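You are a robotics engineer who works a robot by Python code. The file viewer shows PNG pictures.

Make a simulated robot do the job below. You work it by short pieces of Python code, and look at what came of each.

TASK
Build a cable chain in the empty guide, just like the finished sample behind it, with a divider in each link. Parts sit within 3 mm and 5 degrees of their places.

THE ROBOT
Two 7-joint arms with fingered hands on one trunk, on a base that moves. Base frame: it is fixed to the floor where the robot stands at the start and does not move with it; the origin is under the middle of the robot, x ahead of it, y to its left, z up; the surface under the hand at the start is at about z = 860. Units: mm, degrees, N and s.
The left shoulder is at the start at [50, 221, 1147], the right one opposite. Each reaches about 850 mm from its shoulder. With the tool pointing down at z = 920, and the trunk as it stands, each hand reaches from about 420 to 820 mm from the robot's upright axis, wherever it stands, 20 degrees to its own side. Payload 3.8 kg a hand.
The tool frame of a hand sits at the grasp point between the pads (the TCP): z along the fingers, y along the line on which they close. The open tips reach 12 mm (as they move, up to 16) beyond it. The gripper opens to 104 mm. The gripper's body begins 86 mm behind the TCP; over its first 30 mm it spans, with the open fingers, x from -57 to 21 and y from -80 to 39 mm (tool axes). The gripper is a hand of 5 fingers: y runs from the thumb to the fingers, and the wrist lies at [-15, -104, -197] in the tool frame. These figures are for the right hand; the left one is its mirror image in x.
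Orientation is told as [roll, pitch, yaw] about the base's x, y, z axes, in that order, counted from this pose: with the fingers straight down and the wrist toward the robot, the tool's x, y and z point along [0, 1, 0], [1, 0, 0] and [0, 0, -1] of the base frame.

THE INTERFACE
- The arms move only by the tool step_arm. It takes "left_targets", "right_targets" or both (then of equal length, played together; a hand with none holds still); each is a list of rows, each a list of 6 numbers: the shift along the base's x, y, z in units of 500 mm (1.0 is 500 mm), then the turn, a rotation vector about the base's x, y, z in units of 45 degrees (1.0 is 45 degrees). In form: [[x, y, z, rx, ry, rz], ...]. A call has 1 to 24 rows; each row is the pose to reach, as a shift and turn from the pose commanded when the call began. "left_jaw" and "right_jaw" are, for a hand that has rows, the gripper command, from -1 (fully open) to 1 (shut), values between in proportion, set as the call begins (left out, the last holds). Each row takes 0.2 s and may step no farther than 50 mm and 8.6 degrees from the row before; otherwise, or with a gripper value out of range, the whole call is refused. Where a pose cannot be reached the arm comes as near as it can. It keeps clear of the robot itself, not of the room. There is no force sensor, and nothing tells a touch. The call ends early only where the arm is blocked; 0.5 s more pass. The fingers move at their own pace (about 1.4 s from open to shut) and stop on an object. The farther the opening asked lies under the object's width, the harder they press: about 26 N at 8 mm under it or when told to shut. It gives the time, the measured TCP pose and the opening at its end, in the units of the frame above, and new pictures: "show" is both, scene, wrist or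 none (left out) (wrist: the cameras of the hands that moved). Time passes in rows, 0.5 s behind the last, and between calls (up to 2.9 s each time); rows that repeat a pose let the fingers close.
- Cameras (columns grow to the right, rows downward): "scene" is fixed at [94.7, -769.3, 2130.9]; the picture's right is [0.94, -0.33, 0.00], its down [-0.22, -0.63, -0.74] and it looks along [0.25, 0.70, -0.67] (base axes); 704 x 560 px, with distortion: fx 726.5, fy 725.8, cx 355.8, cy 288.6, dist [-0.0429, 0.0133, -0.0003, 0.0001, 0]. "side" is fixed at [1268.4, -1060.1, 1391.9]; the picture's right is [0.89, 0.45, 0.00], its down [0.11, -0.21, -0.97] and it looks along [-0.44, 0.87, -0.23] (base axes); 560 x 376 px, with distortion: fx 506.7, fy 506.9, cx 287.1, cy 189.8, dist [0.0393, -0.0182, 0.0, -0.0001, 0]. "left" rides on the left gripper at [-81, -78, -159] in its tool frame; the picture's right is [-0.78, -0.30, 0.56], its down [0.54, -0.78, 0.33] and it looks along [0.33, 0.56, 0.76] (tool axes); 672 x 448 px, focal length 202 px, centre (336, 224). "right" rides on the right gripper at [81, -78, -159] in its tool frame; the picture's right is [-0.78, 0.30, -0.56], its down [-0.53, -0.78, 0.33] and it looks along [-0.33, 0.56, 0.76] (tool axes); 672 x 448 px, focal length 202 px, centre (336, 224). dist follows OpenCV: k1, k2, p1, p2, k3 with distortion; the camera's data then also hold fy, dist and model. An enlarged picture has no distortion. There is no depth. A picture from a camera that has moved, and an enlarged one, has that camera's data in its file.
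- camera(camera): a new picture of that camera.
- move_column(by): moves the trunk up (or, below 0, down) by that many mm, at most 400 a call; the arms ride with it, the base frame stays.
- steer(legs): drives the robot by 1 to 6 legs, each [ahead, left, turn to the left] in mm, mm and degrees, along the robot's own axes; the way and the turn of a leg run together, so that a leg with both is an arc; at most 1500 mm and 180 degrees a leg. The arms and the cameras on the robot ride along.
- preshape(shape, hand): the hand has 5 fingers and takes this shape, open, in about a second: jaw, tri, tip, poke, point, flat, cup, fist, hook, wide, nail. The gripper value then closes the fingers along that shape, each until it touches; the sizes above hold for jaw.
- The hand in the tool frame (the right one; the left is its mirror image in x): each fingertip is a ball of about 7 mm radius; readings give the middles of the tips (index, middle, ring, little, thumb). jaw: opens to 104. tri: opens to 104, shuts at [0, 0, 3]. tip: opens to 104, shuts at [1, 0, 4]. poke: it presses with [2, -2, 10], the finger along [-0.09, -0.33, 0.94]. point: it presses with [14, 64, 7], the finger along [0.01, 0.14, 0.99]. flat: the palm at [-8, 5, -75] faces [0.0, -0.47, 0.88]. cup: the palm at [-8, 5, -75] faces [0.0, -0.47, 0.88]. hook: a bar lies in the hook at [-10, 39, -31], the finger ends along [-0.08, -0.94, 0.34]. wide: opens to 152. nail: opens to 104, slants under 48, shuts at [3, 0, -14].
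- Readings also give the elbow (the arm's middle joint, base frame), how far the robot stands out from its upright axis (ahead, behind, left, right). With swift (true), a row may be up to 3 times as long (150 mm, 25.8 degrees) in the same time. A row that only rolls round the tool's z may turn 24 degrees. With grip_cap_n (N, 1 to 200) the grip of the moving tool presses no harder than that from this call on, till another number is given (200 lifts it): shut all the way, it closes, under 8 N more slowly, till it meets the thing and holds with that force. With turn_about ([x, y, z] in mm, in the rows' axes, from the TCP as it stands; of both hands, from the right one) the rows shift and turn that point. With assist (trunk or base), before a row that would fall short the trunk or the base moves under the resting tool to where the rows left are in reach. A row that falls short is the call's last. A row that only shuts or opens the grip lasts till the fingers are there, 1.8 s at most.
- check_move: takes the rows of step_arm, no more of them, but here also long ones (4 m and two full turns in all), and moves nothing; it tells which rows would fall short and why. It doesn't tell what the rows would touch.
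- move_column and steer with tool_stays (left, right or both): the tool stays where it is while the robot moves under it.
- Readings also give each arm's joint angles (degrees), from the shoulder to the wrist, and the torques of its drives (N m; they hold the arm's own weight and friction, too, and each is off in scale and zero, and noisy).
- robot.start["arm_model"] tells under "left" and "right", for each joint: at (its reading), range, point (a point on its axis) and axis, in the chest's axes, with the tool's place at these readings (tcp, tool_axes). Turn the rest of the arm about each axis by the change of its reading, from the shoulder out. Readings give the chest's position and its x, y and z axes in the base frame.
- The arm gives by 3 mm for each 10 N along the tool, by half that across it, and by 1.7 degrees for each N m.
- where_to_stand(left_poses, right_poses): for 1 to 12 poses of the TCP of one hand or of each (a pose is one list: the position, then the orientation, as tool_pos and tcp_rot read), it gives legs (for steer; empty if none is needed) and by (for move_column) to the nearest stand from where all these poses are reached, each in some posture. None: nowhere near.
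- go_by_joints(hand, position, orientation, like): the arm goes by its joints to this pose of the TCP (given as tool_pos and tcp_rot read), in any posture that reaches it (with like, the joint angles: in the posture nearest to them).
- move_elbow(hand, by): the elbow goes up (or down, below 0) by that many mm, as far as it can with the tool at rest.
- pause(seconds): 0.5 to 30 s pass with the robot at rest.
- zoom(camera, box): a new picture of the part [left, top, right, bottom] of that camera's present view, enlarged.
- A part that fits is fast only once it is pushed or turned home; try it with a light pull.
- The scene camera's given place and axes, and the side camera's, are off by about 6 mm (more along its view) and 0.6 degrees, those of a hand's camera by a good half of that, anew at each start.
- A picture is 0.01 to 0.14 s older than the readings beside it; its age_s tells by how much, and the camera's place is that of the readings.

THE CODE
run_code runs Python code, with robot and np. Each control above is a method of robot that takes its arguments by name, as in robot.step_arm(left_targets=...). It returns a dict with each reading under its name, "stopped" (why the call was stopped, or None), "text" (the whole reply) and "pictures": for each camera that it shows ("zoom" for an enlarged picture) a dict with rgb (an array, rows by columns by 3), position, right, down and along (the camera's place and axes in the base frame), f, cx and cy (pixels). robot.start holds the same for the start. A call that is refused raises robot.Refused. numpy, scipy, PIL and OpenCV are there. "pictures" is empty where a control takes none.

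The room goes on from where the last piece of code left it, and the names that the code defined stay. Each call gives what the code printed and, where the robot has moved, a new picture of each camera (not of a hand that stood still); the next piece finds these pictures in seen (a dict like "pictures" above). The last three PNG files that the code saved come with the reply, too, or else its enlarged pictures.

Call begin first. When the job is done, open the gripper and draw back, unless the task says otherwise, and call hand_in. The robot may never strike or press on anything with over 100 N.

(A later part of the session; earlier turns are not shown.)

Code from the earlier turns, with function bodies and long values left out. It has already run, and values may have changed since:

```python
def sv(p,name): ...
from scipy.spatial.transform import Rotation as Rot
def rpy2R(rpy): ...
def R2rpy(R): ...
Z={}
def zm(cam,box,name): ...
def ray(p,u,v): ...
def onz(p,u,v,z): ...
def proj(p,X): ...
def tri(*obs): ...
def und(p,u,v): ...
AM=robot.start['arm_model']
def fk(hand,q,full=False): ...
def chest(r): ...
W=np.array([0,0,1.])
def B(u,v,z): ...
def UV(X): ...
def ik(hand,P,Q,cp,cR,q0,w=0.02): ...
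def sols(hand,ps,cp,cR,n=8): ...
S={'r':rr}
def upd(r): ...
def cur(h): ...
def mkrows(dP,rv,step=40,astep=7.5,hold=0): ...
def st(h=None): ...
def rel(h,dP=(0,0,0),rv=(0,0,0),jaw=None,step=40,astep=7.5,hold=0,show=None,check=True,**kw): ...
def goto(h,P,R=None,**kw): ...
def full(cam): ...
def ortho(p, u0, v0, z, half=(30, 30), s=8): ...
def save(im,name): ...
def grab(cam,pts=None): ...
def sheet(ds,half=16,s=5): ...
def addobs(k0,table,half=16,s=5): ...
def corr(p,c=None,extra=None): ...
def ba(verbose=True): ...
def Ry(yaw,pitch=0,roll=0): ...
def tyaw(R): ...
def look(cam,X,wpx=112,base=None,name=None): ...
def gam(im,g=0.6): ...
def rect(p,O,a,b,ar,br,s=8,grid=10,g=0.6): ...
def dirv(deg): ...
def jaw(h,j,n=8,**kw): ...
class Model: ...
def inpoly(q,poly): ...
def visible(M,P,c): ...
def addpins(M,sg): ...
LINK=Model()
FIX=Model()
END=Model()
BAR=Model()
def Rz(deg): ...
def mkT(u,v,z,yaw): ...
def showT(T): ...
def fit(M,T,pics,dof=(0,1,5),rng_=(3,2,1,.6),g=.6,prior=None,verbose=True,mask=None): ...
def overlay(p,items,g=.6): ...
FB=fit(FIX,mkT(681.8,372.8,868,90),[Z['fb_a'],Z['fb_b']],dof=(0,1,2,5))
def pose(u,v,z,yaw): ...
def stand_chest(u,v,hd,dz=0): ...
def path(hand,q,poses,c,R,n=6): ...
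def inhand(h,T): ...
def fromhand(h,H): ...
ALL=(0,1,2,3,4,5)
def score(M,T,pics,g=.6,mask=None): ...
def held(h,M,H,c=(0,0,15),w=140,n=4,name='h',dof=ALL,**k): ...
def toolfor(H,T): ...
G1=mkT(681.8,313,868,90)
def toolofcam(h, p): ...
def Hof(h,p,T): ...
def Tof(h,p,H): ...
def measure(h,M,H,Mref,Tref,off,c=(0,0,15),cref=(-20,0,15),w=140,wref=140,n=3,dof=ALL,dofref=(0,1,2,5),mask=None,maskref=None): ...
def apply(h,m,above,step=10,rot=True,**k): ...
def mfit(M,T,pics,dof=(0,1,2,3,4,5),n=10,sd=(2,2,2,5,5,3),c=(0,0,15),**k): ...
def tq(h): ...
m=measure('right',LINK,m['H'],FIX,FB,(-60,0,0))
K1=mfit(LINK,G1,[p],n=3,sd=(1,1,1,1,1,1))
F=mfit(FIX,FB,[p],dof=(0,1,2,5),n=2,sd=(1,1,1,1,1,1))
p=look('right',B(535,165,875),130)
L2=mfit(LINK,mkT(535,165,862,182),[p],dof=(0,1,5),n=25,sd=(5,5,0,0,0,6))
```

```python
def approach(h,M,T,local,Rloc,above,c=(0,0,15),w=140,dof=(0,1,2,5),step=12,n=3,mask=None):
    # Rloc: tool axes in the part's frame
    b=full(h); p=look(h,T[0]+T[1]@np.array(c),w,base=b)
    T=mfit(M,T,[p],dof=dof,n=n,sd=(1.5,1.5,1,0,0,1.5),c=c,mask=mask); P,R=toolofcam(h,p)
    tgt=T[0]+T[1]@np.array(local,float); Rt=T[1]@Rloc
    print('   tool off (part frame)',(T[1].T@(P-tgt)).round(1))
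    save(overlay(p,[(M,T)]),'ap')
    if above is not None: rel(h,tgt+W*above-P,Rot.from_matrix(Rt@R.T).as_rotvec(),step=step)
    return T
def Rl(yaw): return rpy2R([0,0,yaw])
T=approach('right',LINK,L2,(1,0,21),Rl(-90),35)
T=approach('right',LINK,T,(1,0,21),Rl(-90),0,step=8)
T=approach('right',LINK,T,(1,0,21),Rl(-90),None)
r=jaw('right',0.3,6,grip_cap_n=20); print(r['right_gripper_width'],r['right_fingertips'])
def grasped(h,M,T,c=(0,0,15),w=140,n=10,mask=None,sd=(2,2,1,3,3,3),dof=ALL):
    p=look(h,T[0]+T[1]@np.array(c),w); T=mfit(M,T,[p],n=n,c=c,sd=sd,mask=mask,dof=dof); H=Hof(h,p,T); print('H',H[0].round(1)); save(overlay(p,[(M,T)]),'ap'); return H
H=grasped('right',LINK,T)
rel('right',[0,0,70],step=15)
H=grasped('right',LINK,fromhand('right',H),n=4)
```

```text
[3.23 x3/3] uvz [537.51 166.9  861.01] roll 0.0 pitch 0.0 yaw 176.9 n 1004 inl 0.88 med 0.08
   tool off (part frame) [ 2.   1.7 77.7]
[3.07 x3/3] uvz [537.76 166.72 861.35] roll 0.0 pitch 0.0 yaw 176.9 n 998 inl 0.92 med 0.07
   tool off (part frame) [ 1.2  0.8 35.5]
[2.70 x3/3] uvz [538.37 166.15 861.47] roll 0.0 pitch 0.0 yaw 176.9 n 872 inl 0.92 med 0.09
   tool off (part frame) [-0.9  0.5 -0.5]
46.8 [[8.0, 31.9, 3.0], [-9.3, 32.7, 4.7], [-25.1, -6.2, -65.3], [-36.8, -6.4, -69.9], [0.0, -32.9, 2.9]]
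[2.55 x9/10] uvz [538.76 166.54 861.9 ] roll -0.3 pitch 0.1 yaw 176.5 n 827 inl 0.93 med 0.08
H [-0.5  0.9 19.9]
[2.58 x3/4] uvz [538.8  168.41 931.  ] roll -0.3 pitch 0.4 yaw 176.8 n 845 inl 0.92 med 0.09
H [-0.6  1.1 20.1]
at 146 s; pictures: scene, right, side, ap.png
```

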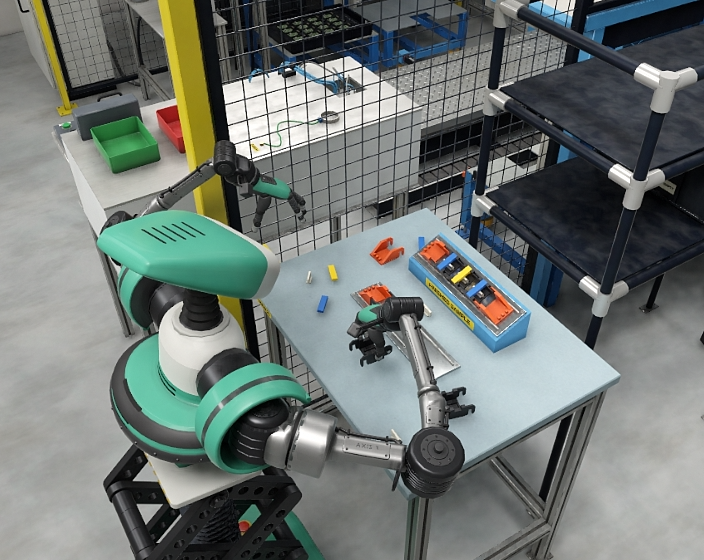

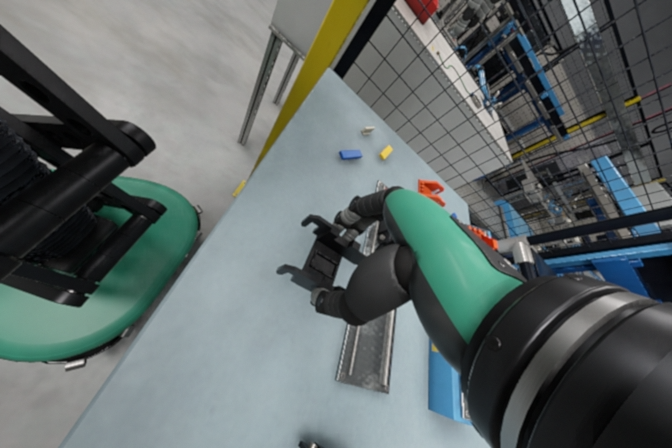

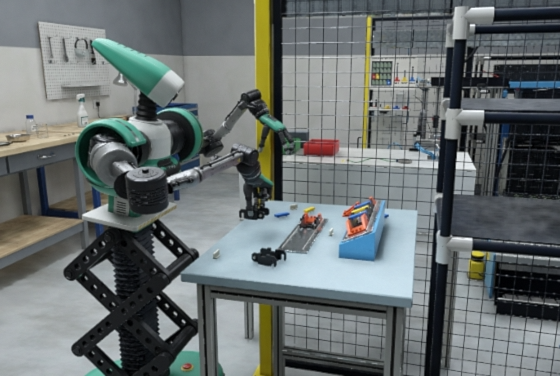

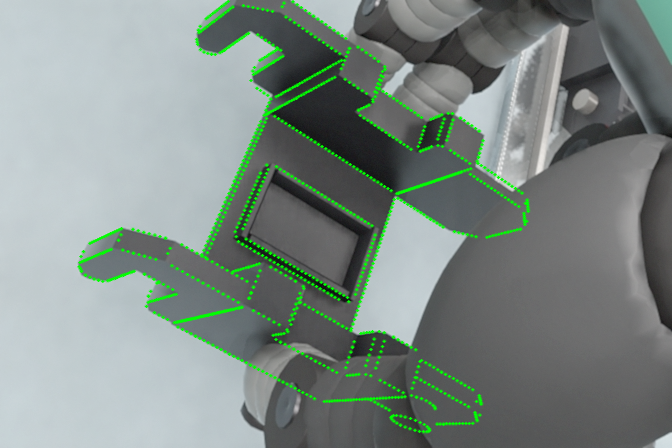

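```python
G1=mkT(681.8,313.3,867.5,90); G2=mkT(681.8,253.3,867.5,90); G3=mkT(681.8,193.3,867.5,90); G4=mkT(681.8,133.3,867.5,90)
P,R=toolfor(H,G2)
goto('right',P+W*70,R,step=25,astep=6); goto('right',P+W*42,R,step=15); st('right')
m=measure('right',LINK,H,LINK,G1,(-60,0,0),cref=(-10,0,15),wref=160)
apply('right',m,33)
m=measure('right',LINK,m['H'],LINK,G1,(-60,0,0),cref=(-10,0,15),wref=160)
```

```text
right uvz [681.  253.2 928.5] rpy [0.3 0.  0.5] w 47.1 q [ 91.  11. -85.  88.  47. -84.  77.] elb [ 469.  -73. 1115.]
[2.42 x3/3] uvz [681.62 253.73 908.84] roll 0.1 pitch -0.4 yaw 90.6 n 819 inl 0.91 med 0.10
[2.81 x3/3] uvz [681.52 313.92 867.7 ] roll 0.0 pitch 0.0 yaw 90.2 n 852 inl 0.87 med 0.09
H [-0.5  1.  20.1] slip [ 0.1 -0.1  0. ] [ 0.2  0.1 -0.1] | to go uvz [  0.08   0.18 -41.14] rot [-0.4 -0.1 -0.4]
[2.36 x3/3] uvz [682.2  253.51 900.59] roll 0.2 pitch 0.0 yaw 89.9 n 802 inl 0.93 med 0.10
[2.73 x3/3] uvz [682.2  313.9  867.96] roll 0.0 pitch 0.0 yaw 90.1 n 856 inl 0.85 med 0.08
H [-0.5  1.  20.1] slip [-0. -0. -0.] [ 0. -0. -0.] | to go uvz [  0.07   0.4  -32.63] rot [ 0.  -0.2  0.2]
at 151 s; pictures: scene, right, side, m.png
```

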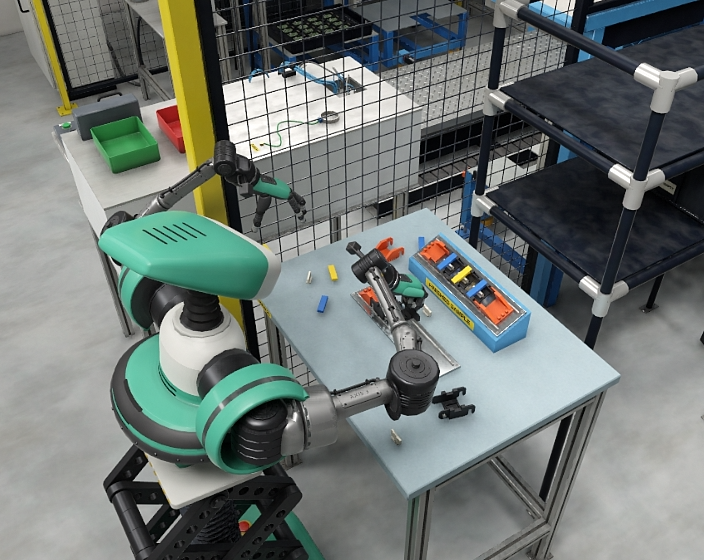

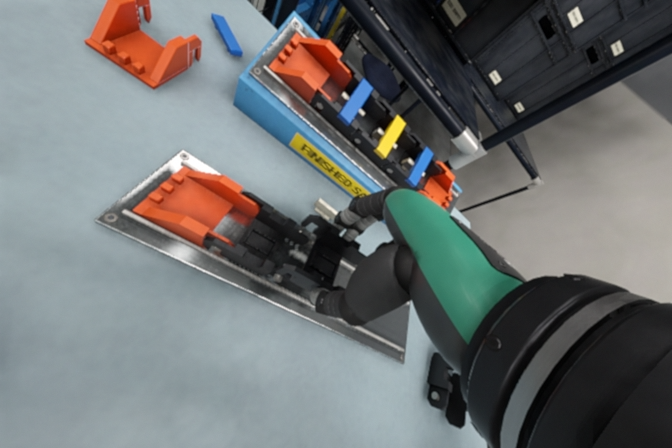

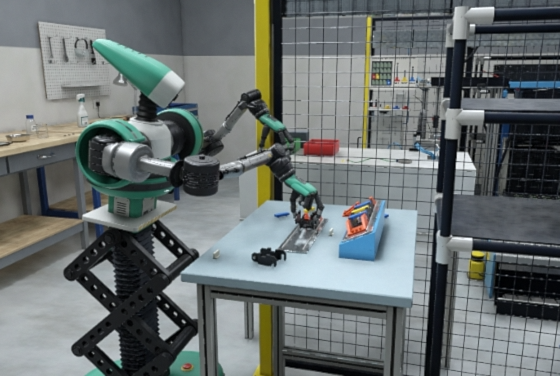

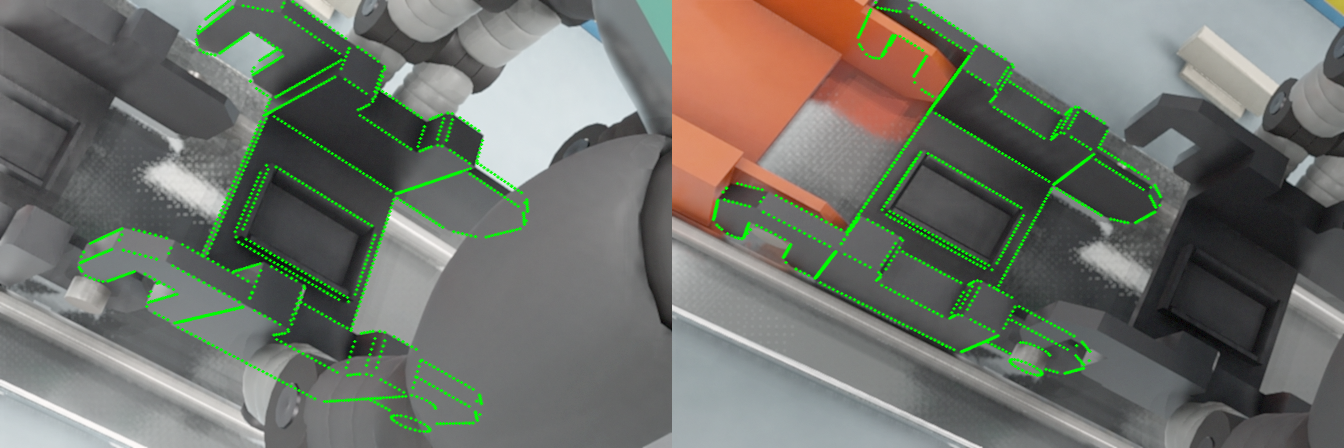

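```python
def lower(h,m,M,Mref,Tref,off,steps,tolz=2.5,tol=1.3,**k):
    for ab in steps:
        apply(h,m,ab,step=4,rot=ab>10)
        m=measure(h,M,m['H'],Mref,Tref,off,**k)
        if abs(-m['d'][2]-ab)>tolz or np.abs(m['d'][:2]).max()>tol: print('HALT at',ab); m['ok']=False; return m
    m['ok']=True; return m
m=lower('right',m,LINK,LINK,G1,(-60,0,0),(27,19,8,3,-1.5),cref=(-10,0,15),wref=160)
```

```text
[2.41 x3/3] uvz [681.75 253.71 894.33] roll -0.1 pitch 0.3 yaw 90.0 n 811 inl 0.90 med 0.09
[2.68 x3/3] uvz [681.59 313.99 867.95] roll 0.0 pitch 0.0 yaw 90.1 n 821 inl 0.87 med 0.08
H [-0.5  0.9 20. ] slip [ 0.  -0.1 -0.1] [0.1 0.  0.1] | to go uvz [ -0.01   0.28 -26.38] rot [0.3 0.1 0.2]
[2.38 x3/3] uvz [683.12 254.53 888.01] roll -0.3 pitch -0.0 yaw 90.4 n 807 inl 0.90 med 0.10
[2.65 x3/3] uvz [682.04 313.66 867.59] roll 0.0 pitch 0.0 yaw 90.2 n 816 inl 0.87 med 0.07
H [-0.6  1.  20.1] slip [-0.1  0.   0.1] [-0.  -0.1 -0. ] | to go uvz [ -0.91  -0.87 -20.42] rot [-0.   0.3 -0.2]
[2.28 x3/3] uvz [682.03 252.7  874.05] roll -0.3 pitch 0.1 yaw 90.5 n 756 inl 0.90 med 0.09
[2.67 x3/3] uvz [681.62 312.71 867.32] roll 0.0 pitch 0.0 yaw 90.2 n 830 inl 0.90 med 0.07
H [-0.7  1.  20.3] slip [-0.1  0.1  0.2] [-0.  -0.1  0. ] | to go uvz [-0.16  0.01 -6.73] rot [ 0.1  0.3 -0.2]
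[2.22 x2/3] uvz [682.6  253.42 871.98] roll -0.4 pitch 0.0 yaw 90.3 n 727 inl 0.90 med 0.10
[2.67 x3/3] uvz [682.29 313.32 868.44] roll 0.0 pitch 0.0 yaw 90.2 n 827 inl 0.90 med 0.08
H [-0.7  1.  20.2] slip [ 0.  -0.  -0.1] [-0.   0.1  0.1] | to go uvz [-0.11 -0.11 -3.53] rot [-0.   0.4 -0.1]
[2.19 x3/3] uvz [680.79 253.03 866.97] roll -0.1 pitch -0.2 yaw 90.4 n 715 inl 0.89 med 0.10
[2.71 x3/3] uvz [680.55 312.94 867.4 ] roll 0.0 pitch 0.0 yaw 90.2 n 841 inl 0.92 med 0.09
H [-0.6  1.1 20. ] slip [ 0.1  0.  -0.2] [ 0.3  0.  -0. ] | to go uvz [-0.06 -0.09  0.43] rot [-0.2  0.1 -0.2]
at 155 s; pictures: scene, right, side, m.png
```

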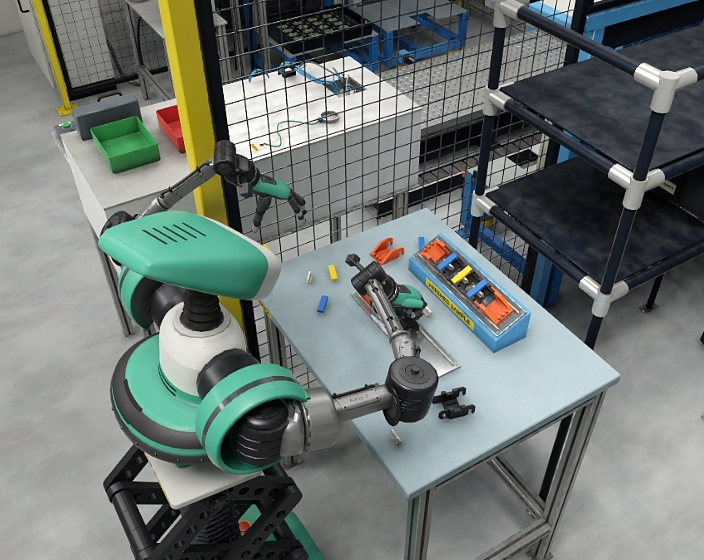

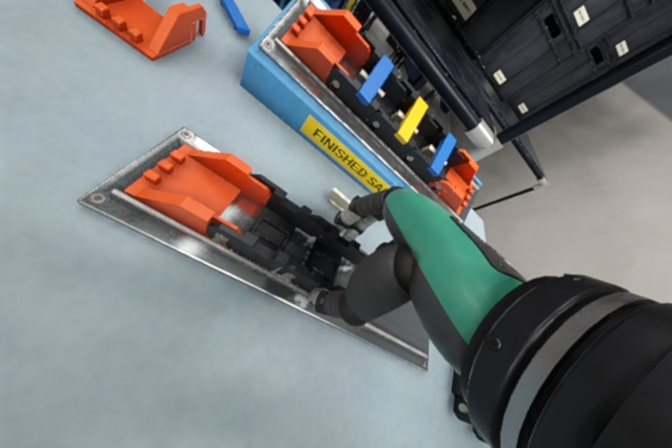

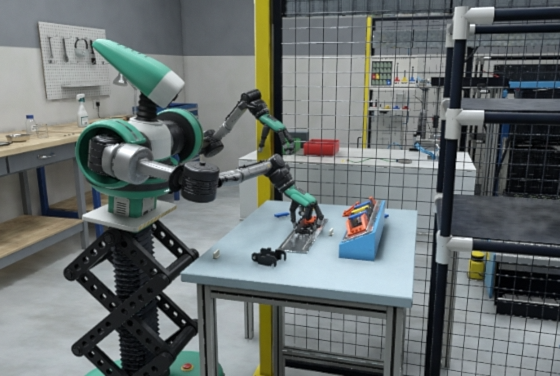

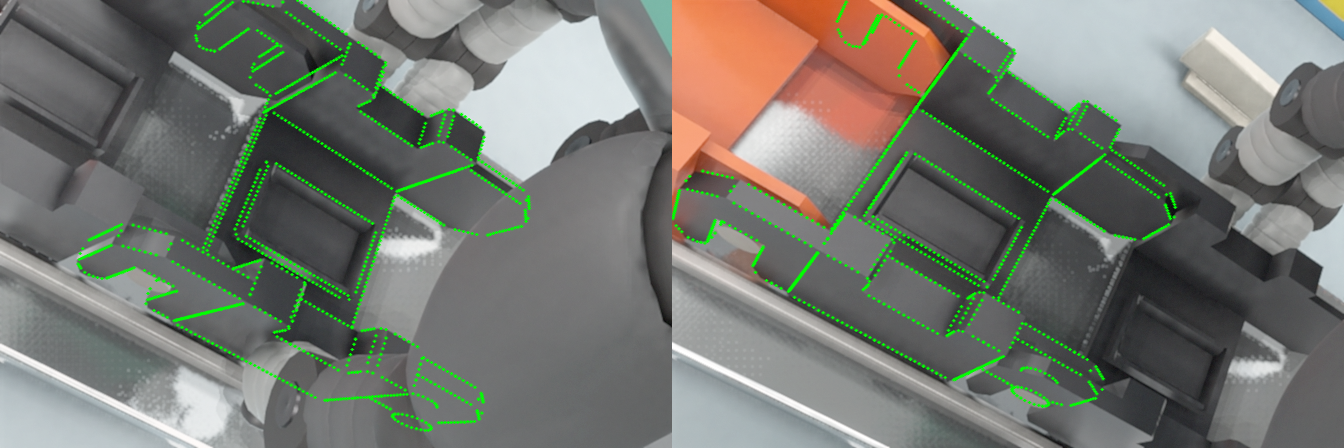

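```python
jaw('right',-0.45,5)
rel('right',[0,0,60],step=15)
p=look('right',B(682,280,880),190)
K1=mfit(LINK,G1,[p],n=3,sd=(1,1,1,1,1,1)); K2=mfit(LINK,G2,[p],n=3,sd=(1,1,1,1,1,1))
save(overlay(p,[(LINK,K1),(LINK,K2)]),'a')
goto('right',B(660,-40,980),Ry(10),jaw=-0.55); st('right')
p=look('right',B(640,-15,875),130)
L3=mfit(LINK,mkT(638,-15,862,-12),[p],dof=(0,1,5),n=30,sd=(5,5,0,0,0,6))
save(overlay(p,[(LINK,L3)]),'b')
```

```text
[2.83 x3/3] uvz [680.95 312.7  867.75] roll -0.0 pitch -0.1 yaw 90.1 n 819 inl 0.82 med 0.12
[2.53 x2/3] uvz [680.86 252.74 867.31] roll 0.0 pitch -0.2 yaw 90.3 n 844 inl 0.86 med 0.07
right uvz [661.2 -41.4 976.7] rpy [ 0.1 -0.1  9.6] w 81.7 q [ 89.  66. -75. 116.  65. -69.  43.] elb [ 326. -304. 1133.]
[3.42 x2/30] uvz [636.78 -13.14 862.  ] roll 0.0 pitch 0.0 yaw -15.4 n 936 inl 0.87 med 0.10
at 161 s; pictures: scene, right, side, a.png, b.png
```

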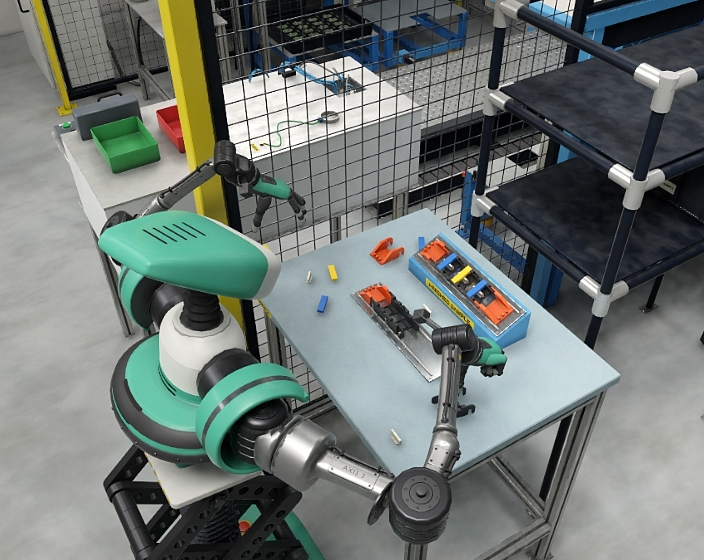

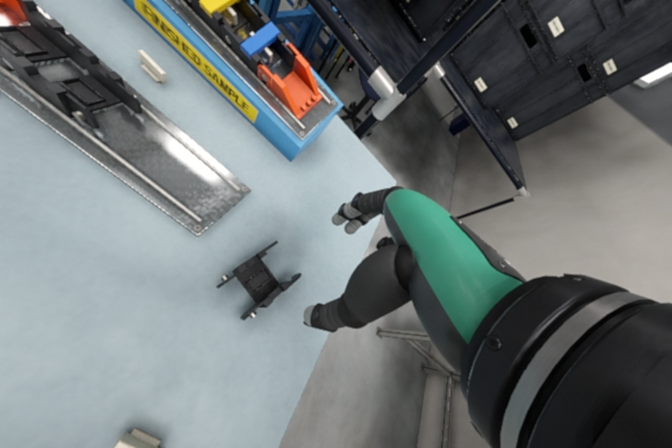

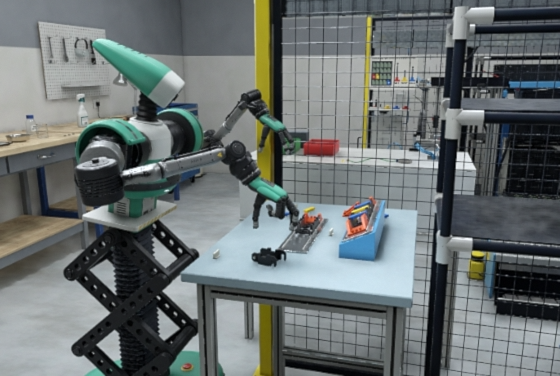

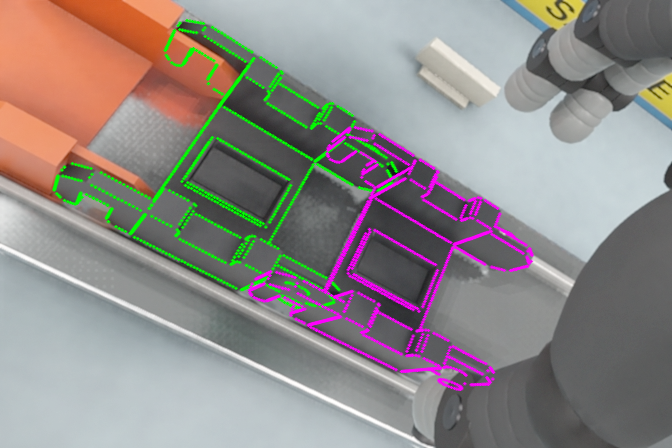

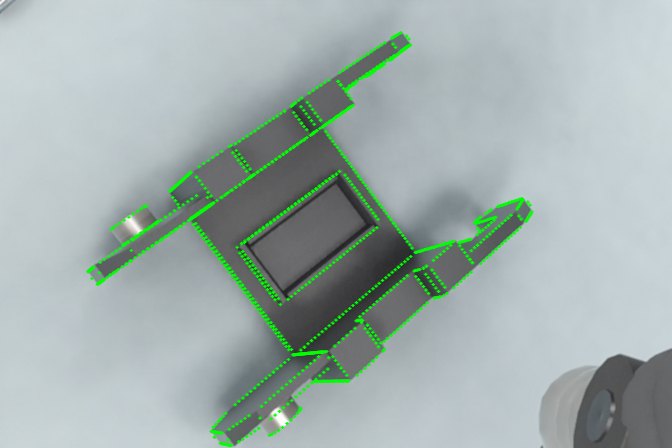

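```python
c,R=chest(S['r']); q0=np.array(S['r']['right_joint angles'])
lo,hi=np.array(AM['right']['range']).T
def sweep(hand,q,u,v,z,y0,y1,c,R,stp=10):
    lo,hi=np.array(AM[hand]['range']).T; last=None
    for y in np.arange(y0,y1,stp*np.sign(y1-y0)):
        q2,e=ik(hand,B(u,v,z),Ry(y),c,R,q)
        if e>.5 or np.minimum(q2-lo,hi-q2).min()<4: break
        q=q2; last=(int(y),q.round())
    return last
for (u,v) in [(520,0),(520,100),(520,200),(560,280),(580,0),(580,150)]:
    q,e=ik('right',B(u,v,885),Ry(40),c,R,[90,40,-80,100,70,-70,30])
    print(u,v,sweep('right',q,u,v,885,40,200,c,R),sweep('right',q,u,v,885,40,-120,c,R))
```

```text
520 0 (180, array([  85.,   44.,  -84.,   98.,  111., -109., -122.])) (40, array([ 76.,  82., -82., 138.,  64., -48.,  23.]))
520 100 (190, array([  88.,   26.,  -88.,   90.,  112., -108., -121.])) (-20, array([  74.,   38.,  -83.,  134.,   35., -110.,  105.]))
520 200 (190, array([  89.,    8.,  -89.,   75.,  113., -106., -118.])) (-10, array([  77.,   21.,  -86.,  122.,   35., -108.,  103.]))
560 280 (180, array([  89.,  -12.,  -87.,   43.,  111., -107., -121.])) (-20, array([  80.,    2.,  -87.,   98.,   38., -109.,  108.]))
580 0 (170, array([  85.,   38.,  -83.,   81.,  111., -109., -122.])) (-40, array([  75.,   50.,  -79.,  126.,   40., -107.,  109.]))
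580 150 (180, array([  88.,   13.,  -86.,   66.,  111., -109., -122.])) (-20, array([  78.,   27.,  -83.,  117.,   37., -105.,  102.]))
at 161 s; pictures: none, as the robot has not moved
```

```python
goto('right',L3[0]+W*100,Ry(74.6)); st('right')
T=approach('right',LINK,L3,(0,0,21),Rl(90),35)
T=approach('right',LINK,T,(0,0,21),Rl(90),0,step=8)
T=approach('right',LINK,T,(0,0,21),Rl(90),None)
r=jaw('right',0.3,6,grip_cap_n=20); print(r['right_gripper_width'],r['right_fingertips'])
H=grasped('right',LINK,T)
rel('right',[0,0,50],step=15)
H=grasped('right',LINK,fromhand('right',H),n=4)
```

```text
right uvz [636.2 -12.6 964.8] rpy [ 0.2 -0.1 74.9] w 81.7 q [ 85.  61. -72.  99. 108. -69. -41.] elb [ 348. -290. 1120.]
[3.08 x2/3] uvz [636.29 -12.71 859.83] roll 0.0 pitch 0.0 yaw -15.3 n 996 inl 0.86 med 0.09
   tool off (part frame) [-0.6 -1.4 82. ]
[2.92 x3/3] uvz [638.39 -13.19 861.45] roll 0.0 pitch 0.0 yaw -15.4 n 952 inl 0.88 med 0.06
   tool off (part frame) [ 0.4 -0.4 34.3]
[2.73 x3/3] uvz [638.78 -13.82 860.51] roll 0.0 pitch 0.0 yaw -15.4 n 873 inl 0.87 med 0.09
   tool off (part frame) [-0.2 -0.  -0.6]
46.7 [[9.2, 31.2, 3.9], [-8.2, 31.8, 4.5], [-25.0, -4.7, -64.9], [-37.0, -5.6, -69.9], [0.0, -32.8, 3.2]]
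[2.53 x9/10] uvz [638.62 -13.26 860.61] roll 0.1 pitch 0.5 yaw -15.8 n 822 inl 0.87 med 0.08
H [ 0.1  0.7 20.5]
[2.59 x3/4] uvz [636.57  -9.75 912.33] roll 0.3 pitch 0.7 yaw -15.6 n 836 inl 0.88 med 0.08
H [ 0.1  0.8 20.6]
at 169 s; pictures: scene, right, side, ap.png
```

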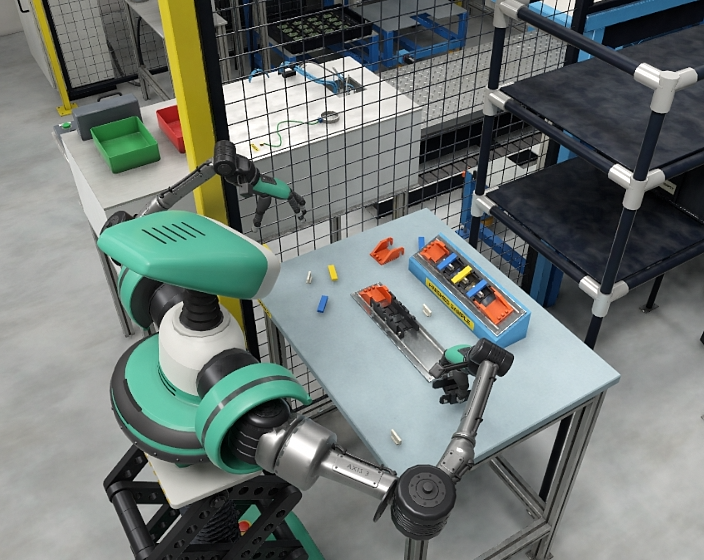

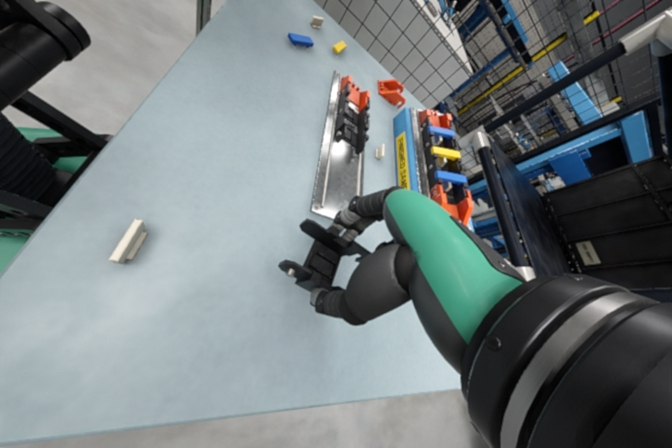

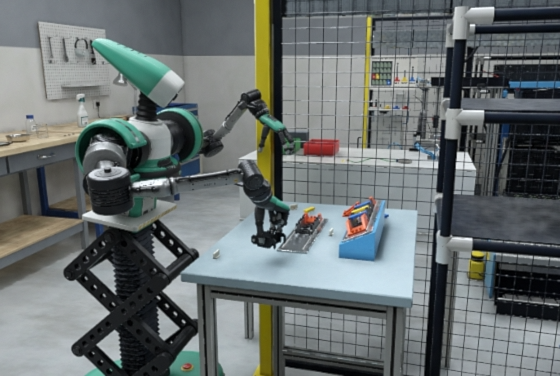

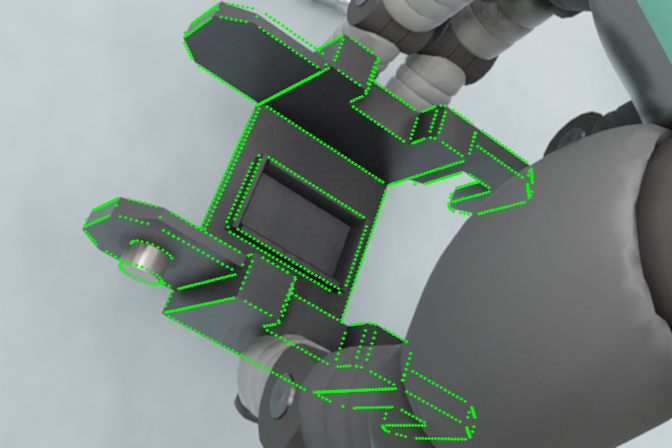

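```python
TP=mkT(545,110,861.3,80)
P,R=toolfor(H,TP)
goto('right',P+W*50,R,step=25,astep=6); st('right')
goto('right',P+W*8,R,step=12); st('right')
goto('right',P-W*1.0,R,step=3); st('right'); print(tq('right'))
H2=grasped('right',LINK,fromhand('right',H),n=3)
```

```text
right uvz [545.5 109.5 931.7] rpy [ -0.6   0.  170.1] w 46.6 q [  87.   28.  -80.   86.  116. -107. -106.] elb [ 447. -154. 1106.]
right uvz [545.5 111.7 889.4] rpy [ -0.4   0.5 170.4] w 46.6 q [  84.   27.  -81.   85.  112. -104. -109.] elb [ 447. -154. 1089.]
right uvz [544.7 108.4 882.4] rpy [ -0.4   0.4 170.4] w 46.6 q [  83.   27.  -82.   84.  111. -104. -110.] elb [ 446. -152. 1086.]
[14.2 -1.9  7.1  0.2  0.3 -0.2  0.2]
[2.60 x1/3] uvz [544.84 108.24 861.1 ] roll 0.1 pitch 0.4 yaw 80.2 n 821 inl 0.86 med 0.08
H [ 0.   0.8 20.3]
at 175 s; pictures: scene, right, side, ap.png
```

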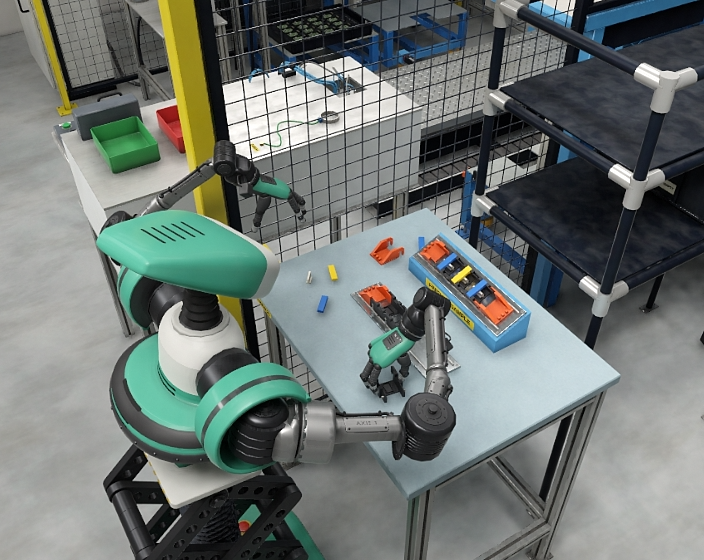

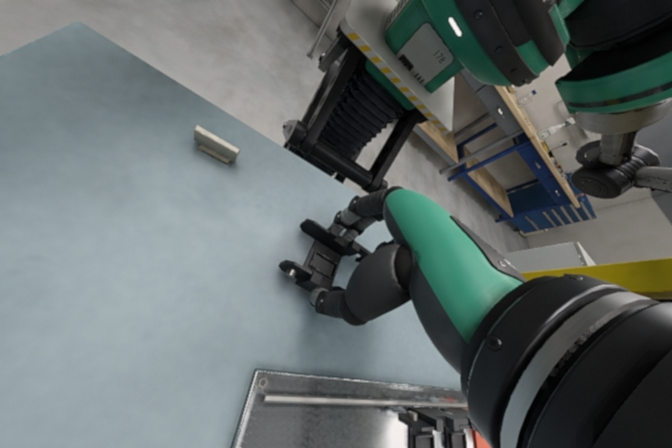

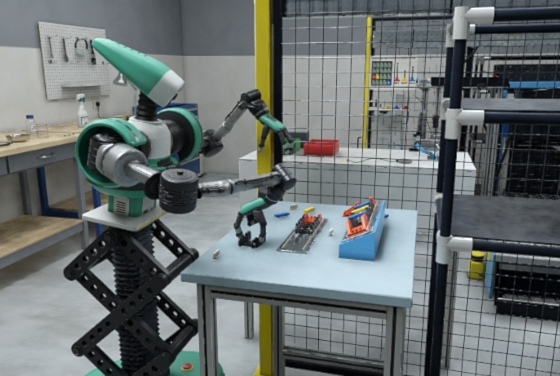

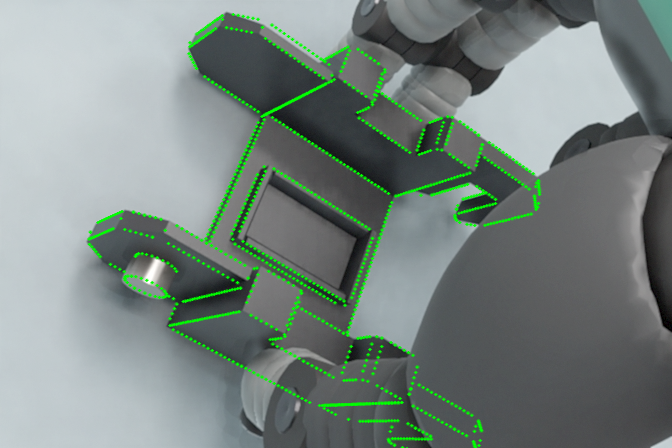

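```python
jaw('right',-0.55,5)
rel('right',[0,0,65],step=15)
L3=mkT(544.8,108.3,861.5,80.2)
goto('right',L3[0]+W*85,Ry(80)); goto('right',L3[0]+W*85,Ry(-9.8)); st('right')
T=approach('right',LINK,L3,(1,0,21),Rl(-90),35,n=6)
T=approach('right',LINK,T,(1,0,21),Rl(-90),0,step=8)
T=approach('right',LINK,T,(1,0,21),Rl(-90),None)
r=jaw('right',0.3,6,grip_cap_n=20); print(r['right_gripper_width'],r['right_fingertips'])
H=grasped('right',LINK,T)
rel('right',[0,0,60],step=15)
H=grasped('right',LINK,fromhand('right',H),n=4)
```

```text
right uvz [546.5 109.4 946.6] rpy [  0.1  -0.2 -10.3] w 81.3 q [ 96.  41. -90. 132.  52. -98. 100.] elb [ 424. -216. 1146.]
[3.03 x3/6] uvz [548.47 108.03 860.55] roll 0.0 pitch 0.0 yaw 80.2 n 951 inl 0.88 med 0.09
   tool off (part frame) [-0.6  1.6 64.5]
[2.83 x3/3] uvz [547.92 108.47 861.15] roll 0.0 pitch 0.0 yaw 80.2 n 944 inl 0.90 med 0.07
   tool off (part frame) [-0.3  0.8 34.7]
[2.56 x3/3] uvz [546.69 108.06 862.41] roll 0.0 pitch 0.0 yaw 80.2 n 864 inl 0.93 med 0.09
   tool off (part frame) [-0.4 -0.6 -0.2]
46.8 [[9.6, 31.7, 3.9], [-7.4, 31.0, 4.0], [-24.7, -5.0, -65.1], [-37.5, -6.3, -70.5], [-0.5, -34.7, 3.3]]
[2.45 x8/10] uvz [547.23 108.24 862.84] roll -0.3 pitch 0.0 yaw 80.1 n 814 inl 0.93 med 0.09
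H [-0.4  0.1 20.3]
[2.47 x2/4] uvz [546.22 108.5  921.91] roll -0.5 pitch -0.0 yaw 81.1 n 795 inl 0.91 med 0.10
H [-1.   0.2 20.7]
at 191 s; pictures: scene, right, side, ap.png
```

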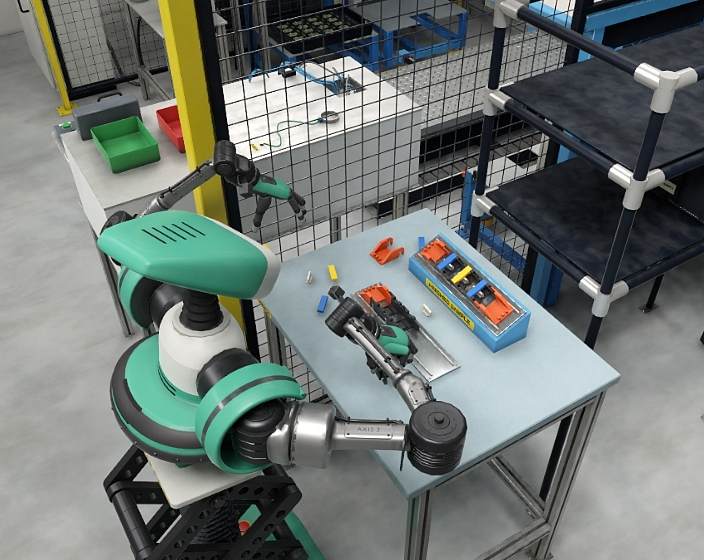

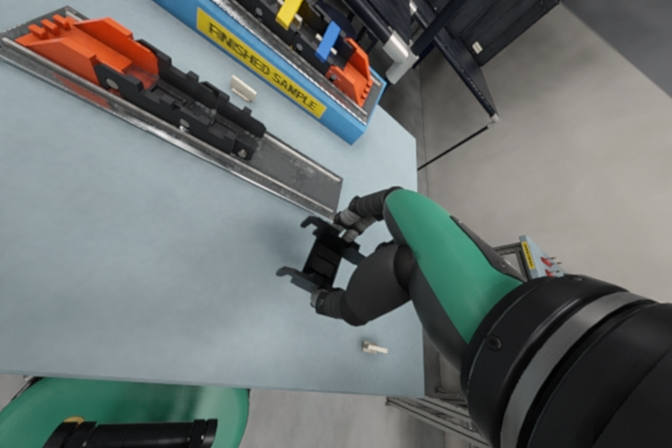

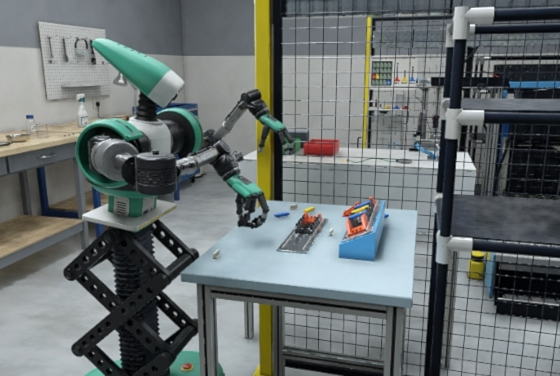

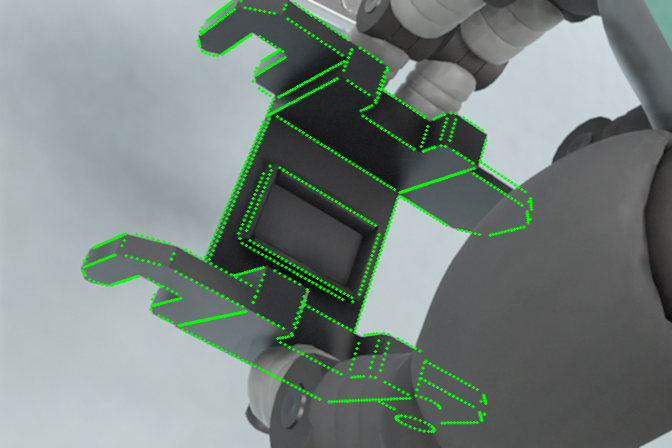

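```python
P,R=toolfor(H,G3)
goto('right',P+W*55,R,step=25,astep=6); goto('right',P+W*42,R,step=15); st('right')
kw=dict(cref=(-10,0,15),wref=160)
m=measure('right',LINK,H,LINK,G2,(-60,0,0),**kw)
apply('right',m,33)
m=measure('right',LINK,m['H'],LINK,G2,(-60,0,0),**kw)
if np.abs(m['d'][:2]).max()<1.3: m=lower('right',m,LINK,LINK,G2,(-60,0,0),(27,19,8,3,-1.5),**kw)
```

```text
right uvz [681.6 195.6 930.5] rpy [-0.   0.3 -0.7] w 45.8 q [ 95.  22. -90.  96.  52. -80.  79.] elb [ 461. -128. 1137.]
[2.34 x3/3] uvz [680.44 194.6  909.73] roll 0.3 pitch -1.3 yaw 88.2 n 762 inl 0.91 med 0.10
[2.76 x3/3] uvz [680.67 252.96 867.71] roll 0.0 pitch 0.0 yaw 90.4 n 864 inl 0.84 med 0.09
H [ 0.2 -0.3 20.6] slip [ 1.2 -0.5 -0.1] [0.4 1.3 1.8] | to go uvz [  0.64  -1.64 -42.02] rot [-1.3 -0.3  2.2]
[2.41 x3/3] uvz [683.52 192.04 900.86] roll 0.0 pitch 0.4 yaw 91.3 n 781 inl 0.93 med 0.09
[2.77 x2/3] uvz [682.26 253.29 868.3 ] roll 0.0 pitch 0.0 yaw 90.4 n 850 inl 0.84 med 0.09
H [-0.2 -0.2 20.6] slip [-0.3  0.1  0. ] [ 0.1 -0.2 -1. ] | to go uvz [ -0.83   1.25 -32.56] rot [ 0.4 -0.  -0.8]
[2.37 x3/3] uvz [682.11 193.38 895.6 ] roll -0.1 pitch -0.2 yaw 90.6 n 787 inl 0.93 med 0.09
[2.72 x3/3] uvz [681.77 253.54 867.9 ] roll 0.0 pitch 0.0 yaw 90.3 n 838 inl 0.86 med 0.08
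H [-0.1 -0.2 20.5] slip [ 0.  -0.  -0.1] [ 0.  0. -0.] | to go uvz [  0.02   0.17 -27.7 ] rot [-0.2  0.1 -0.3]
[2.39 x3/3] uvz [682.27 192.21 886.74] roll 0.1 pitch 0.2 yaw 90.2 n 781 inl 0.92 med 0.10
[2.66 x3/3] uvz [681.41 252.9  868.15] roll 0.0 pitch 0.0 yaw 90.4 n 827 inl 0.87 med 0.07
H [-0.1 -0.3 20.5] slip [ 0.  -0.  -0.1] [ 0.  -0.1  0. ] | to go uvz [ -0.43   0.69 -18.59] rot [ 0.2 -0.1  0.2]
[2.28 x3/3] uvz [682.89 193.41 876.1 ] roll 0.1 pitch 0.4 yaw 90.1 n 751 inl 0.92 med 0.10
[2.58 x3/3] uvz [682.88 253.24 868.  ] roll 0.0 pitch 0.0 yaw 90.3 n 787 inl 0.89 med 0.09
H [-0.2 -0.2 20.6] slip [-0.1  0.   0.1] [ 0. -0. -0.] | to go uvz [ 0.28 -0.17 -8.11] rot [ 0.4 -0.1  0.2]
[2.22 x2/3] uvz [681.51 195.14 871.69] roll 0.2 pitch 0.3 yaw 90.1 n 717 inl 0.89 med 0.10
[2.51 x3/3] uvz [681.03 254.96 868.12] roll 0.0 pitch 0.0 yaw 90.2 n 793 inl 0.92 med 0.09
H [-0.2 -0.3 20.5] slip [ 0.  -0.1 -0.1] [0.1 0.1 0. ] | to go uvz [-0.23 -0.18 -3.57] rot [ 0.3 -0.2  0.1]
[2.15 x3/3] uvz [682.13 192.96 866.91] roll 0.0 pitch -0.2 yaw 90.3 n 713 inl 0.91 med 0.10
[2.57 x3/3] uvz [681.58 253.14 867.33] roll 0.0 pitch 0.0 yaw 90.3 n 813 inl 0.89 med 0.10
H [-0.2 -0.3 20.5] slip [ 0.   0.  -0.1] [-0.1  0.4 -0.1] | to go uvz [-0.27  0.17  0.41] rot [-0.2 -0.  -0. ]
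at 199 s; pictures: scene, right, side, m.png
```

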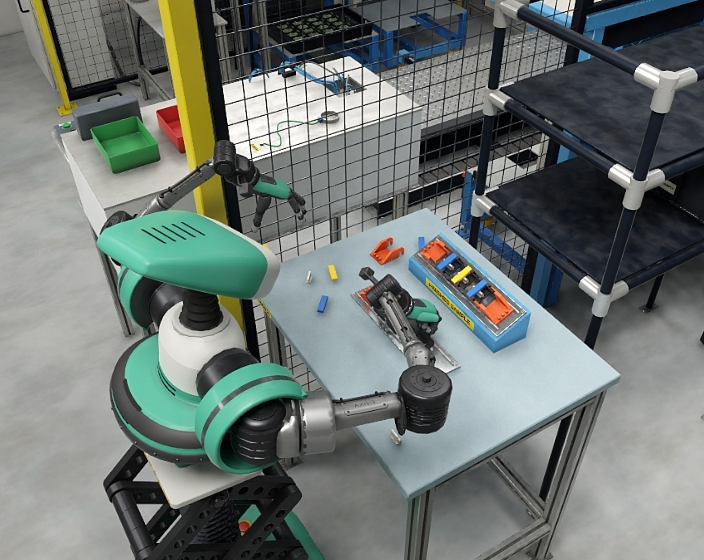

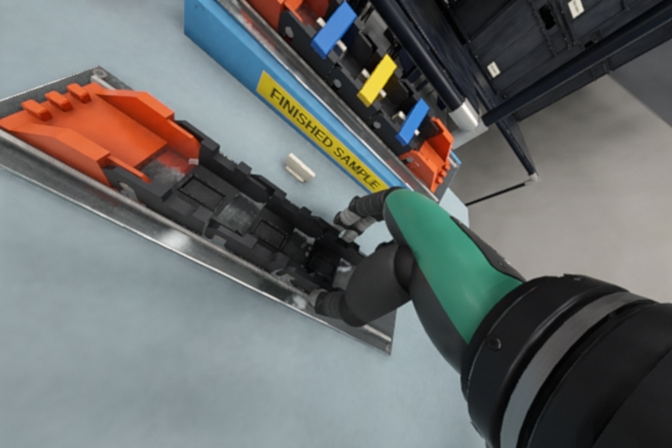

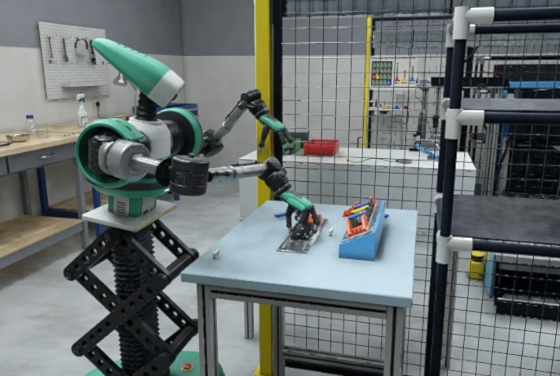

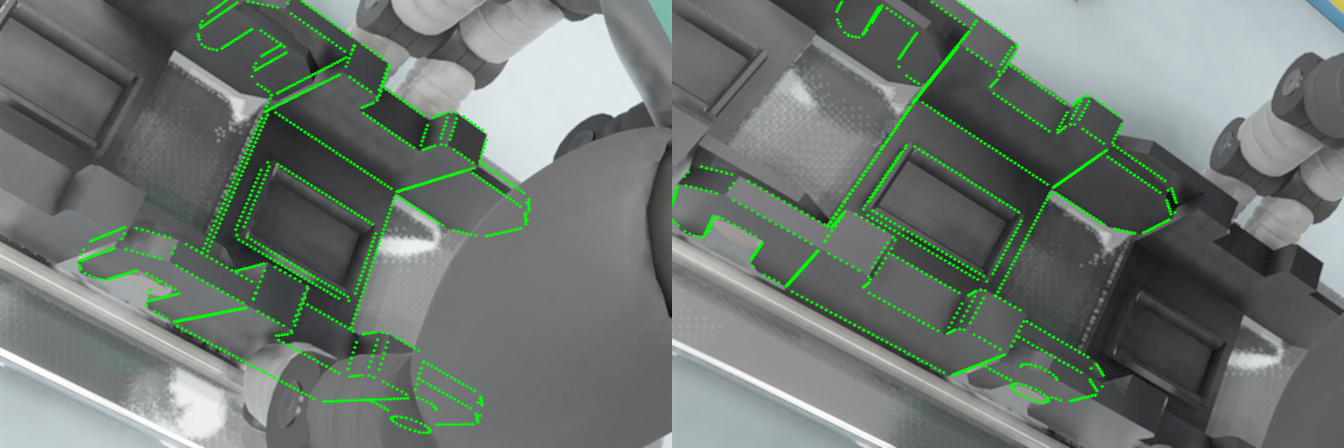

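```python
jaw('right',-0.45,5)
rel('right',[0,0,60],step=15)
p=look('right',B(682,220,880),190)
K2=mfit(LINK,G2,[p],n=3,sd=(1,1,1,1,1,1)); K3=mfit(LINK,G3,[p],n=3,sd=(1,1,1,1,1,1))
a=Z['eb_a']
c1=UV(onz(a,278,431,865.5)); c2=UV(onz(a,477,318,865.5)); print(c1,c2)
d=c1-c2; yaw=np.degrees(np.arctan2(d[1],d[0]))-90; mid=(c1+c2)/2+36*np.array([np.cos(np.radians(yaw)),np.sin(np.radians(yaw)),0])
EB=mfit(END,mkT(mid[0],mid[1],861.5,yaw),[a],dof=(0,1,2,5),n=8)
def barinit(p,e1,e2,z=871):
    c1=UV(onz(p,*e1,z)); c2=UV(onz(p,*e2,z)); d=c1-c2; mid=(c1+c2)/2; print(mid,np.linalg.norm(d),np.degrees(np.arctan2(d[1],d[0])))
    return mkT(mid[0],mid[1],z-6,np.degrees(np.arctan2(d[1],d[0]))-90)
B2=barinit(Z['b2_a'],(211,235),(378,214)); BY=barinit(Z['y_a'],(124,240),(462,284)); B1=barinit(Z['b1a'],(193,246),(483,278))
save(np.hstack([overlay(a,[(END,EB)]),overlay(Z['b2_a'],[(BAR,B2)])]),'a')
```

```text
[2.73 x3/3] uvz [681.11 252.89 867.87] roll 0.1 pitch 0.1 yaw 90.3 n 811 inl 0.79 med 0.11
[2.62 x3/3] uvz [681.15 192.68 867.57] roll 0.2 pitch -0.1 yaw 90.4 n 868 inl 0.83 med 0.09
[766.6 535.7 865.5] [768.4 479.5 865.5]
[3.78 x7/8] uvz [803.64 509.43 862.73] roll 0.0 pitch 0.0 yaw 2.9 n 810 inl 0.86 med 0.08
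[911.8 491.6 871. ] 56.042297792634585 56.94687780495683
[637.5 515.9 871. ] 55.95195707671594 70.77984457541547
[555.4 424.2 871. ] 55.71056764192742 47.41489118761879
at 202 s; pictures: scene, right, side, a.png
```

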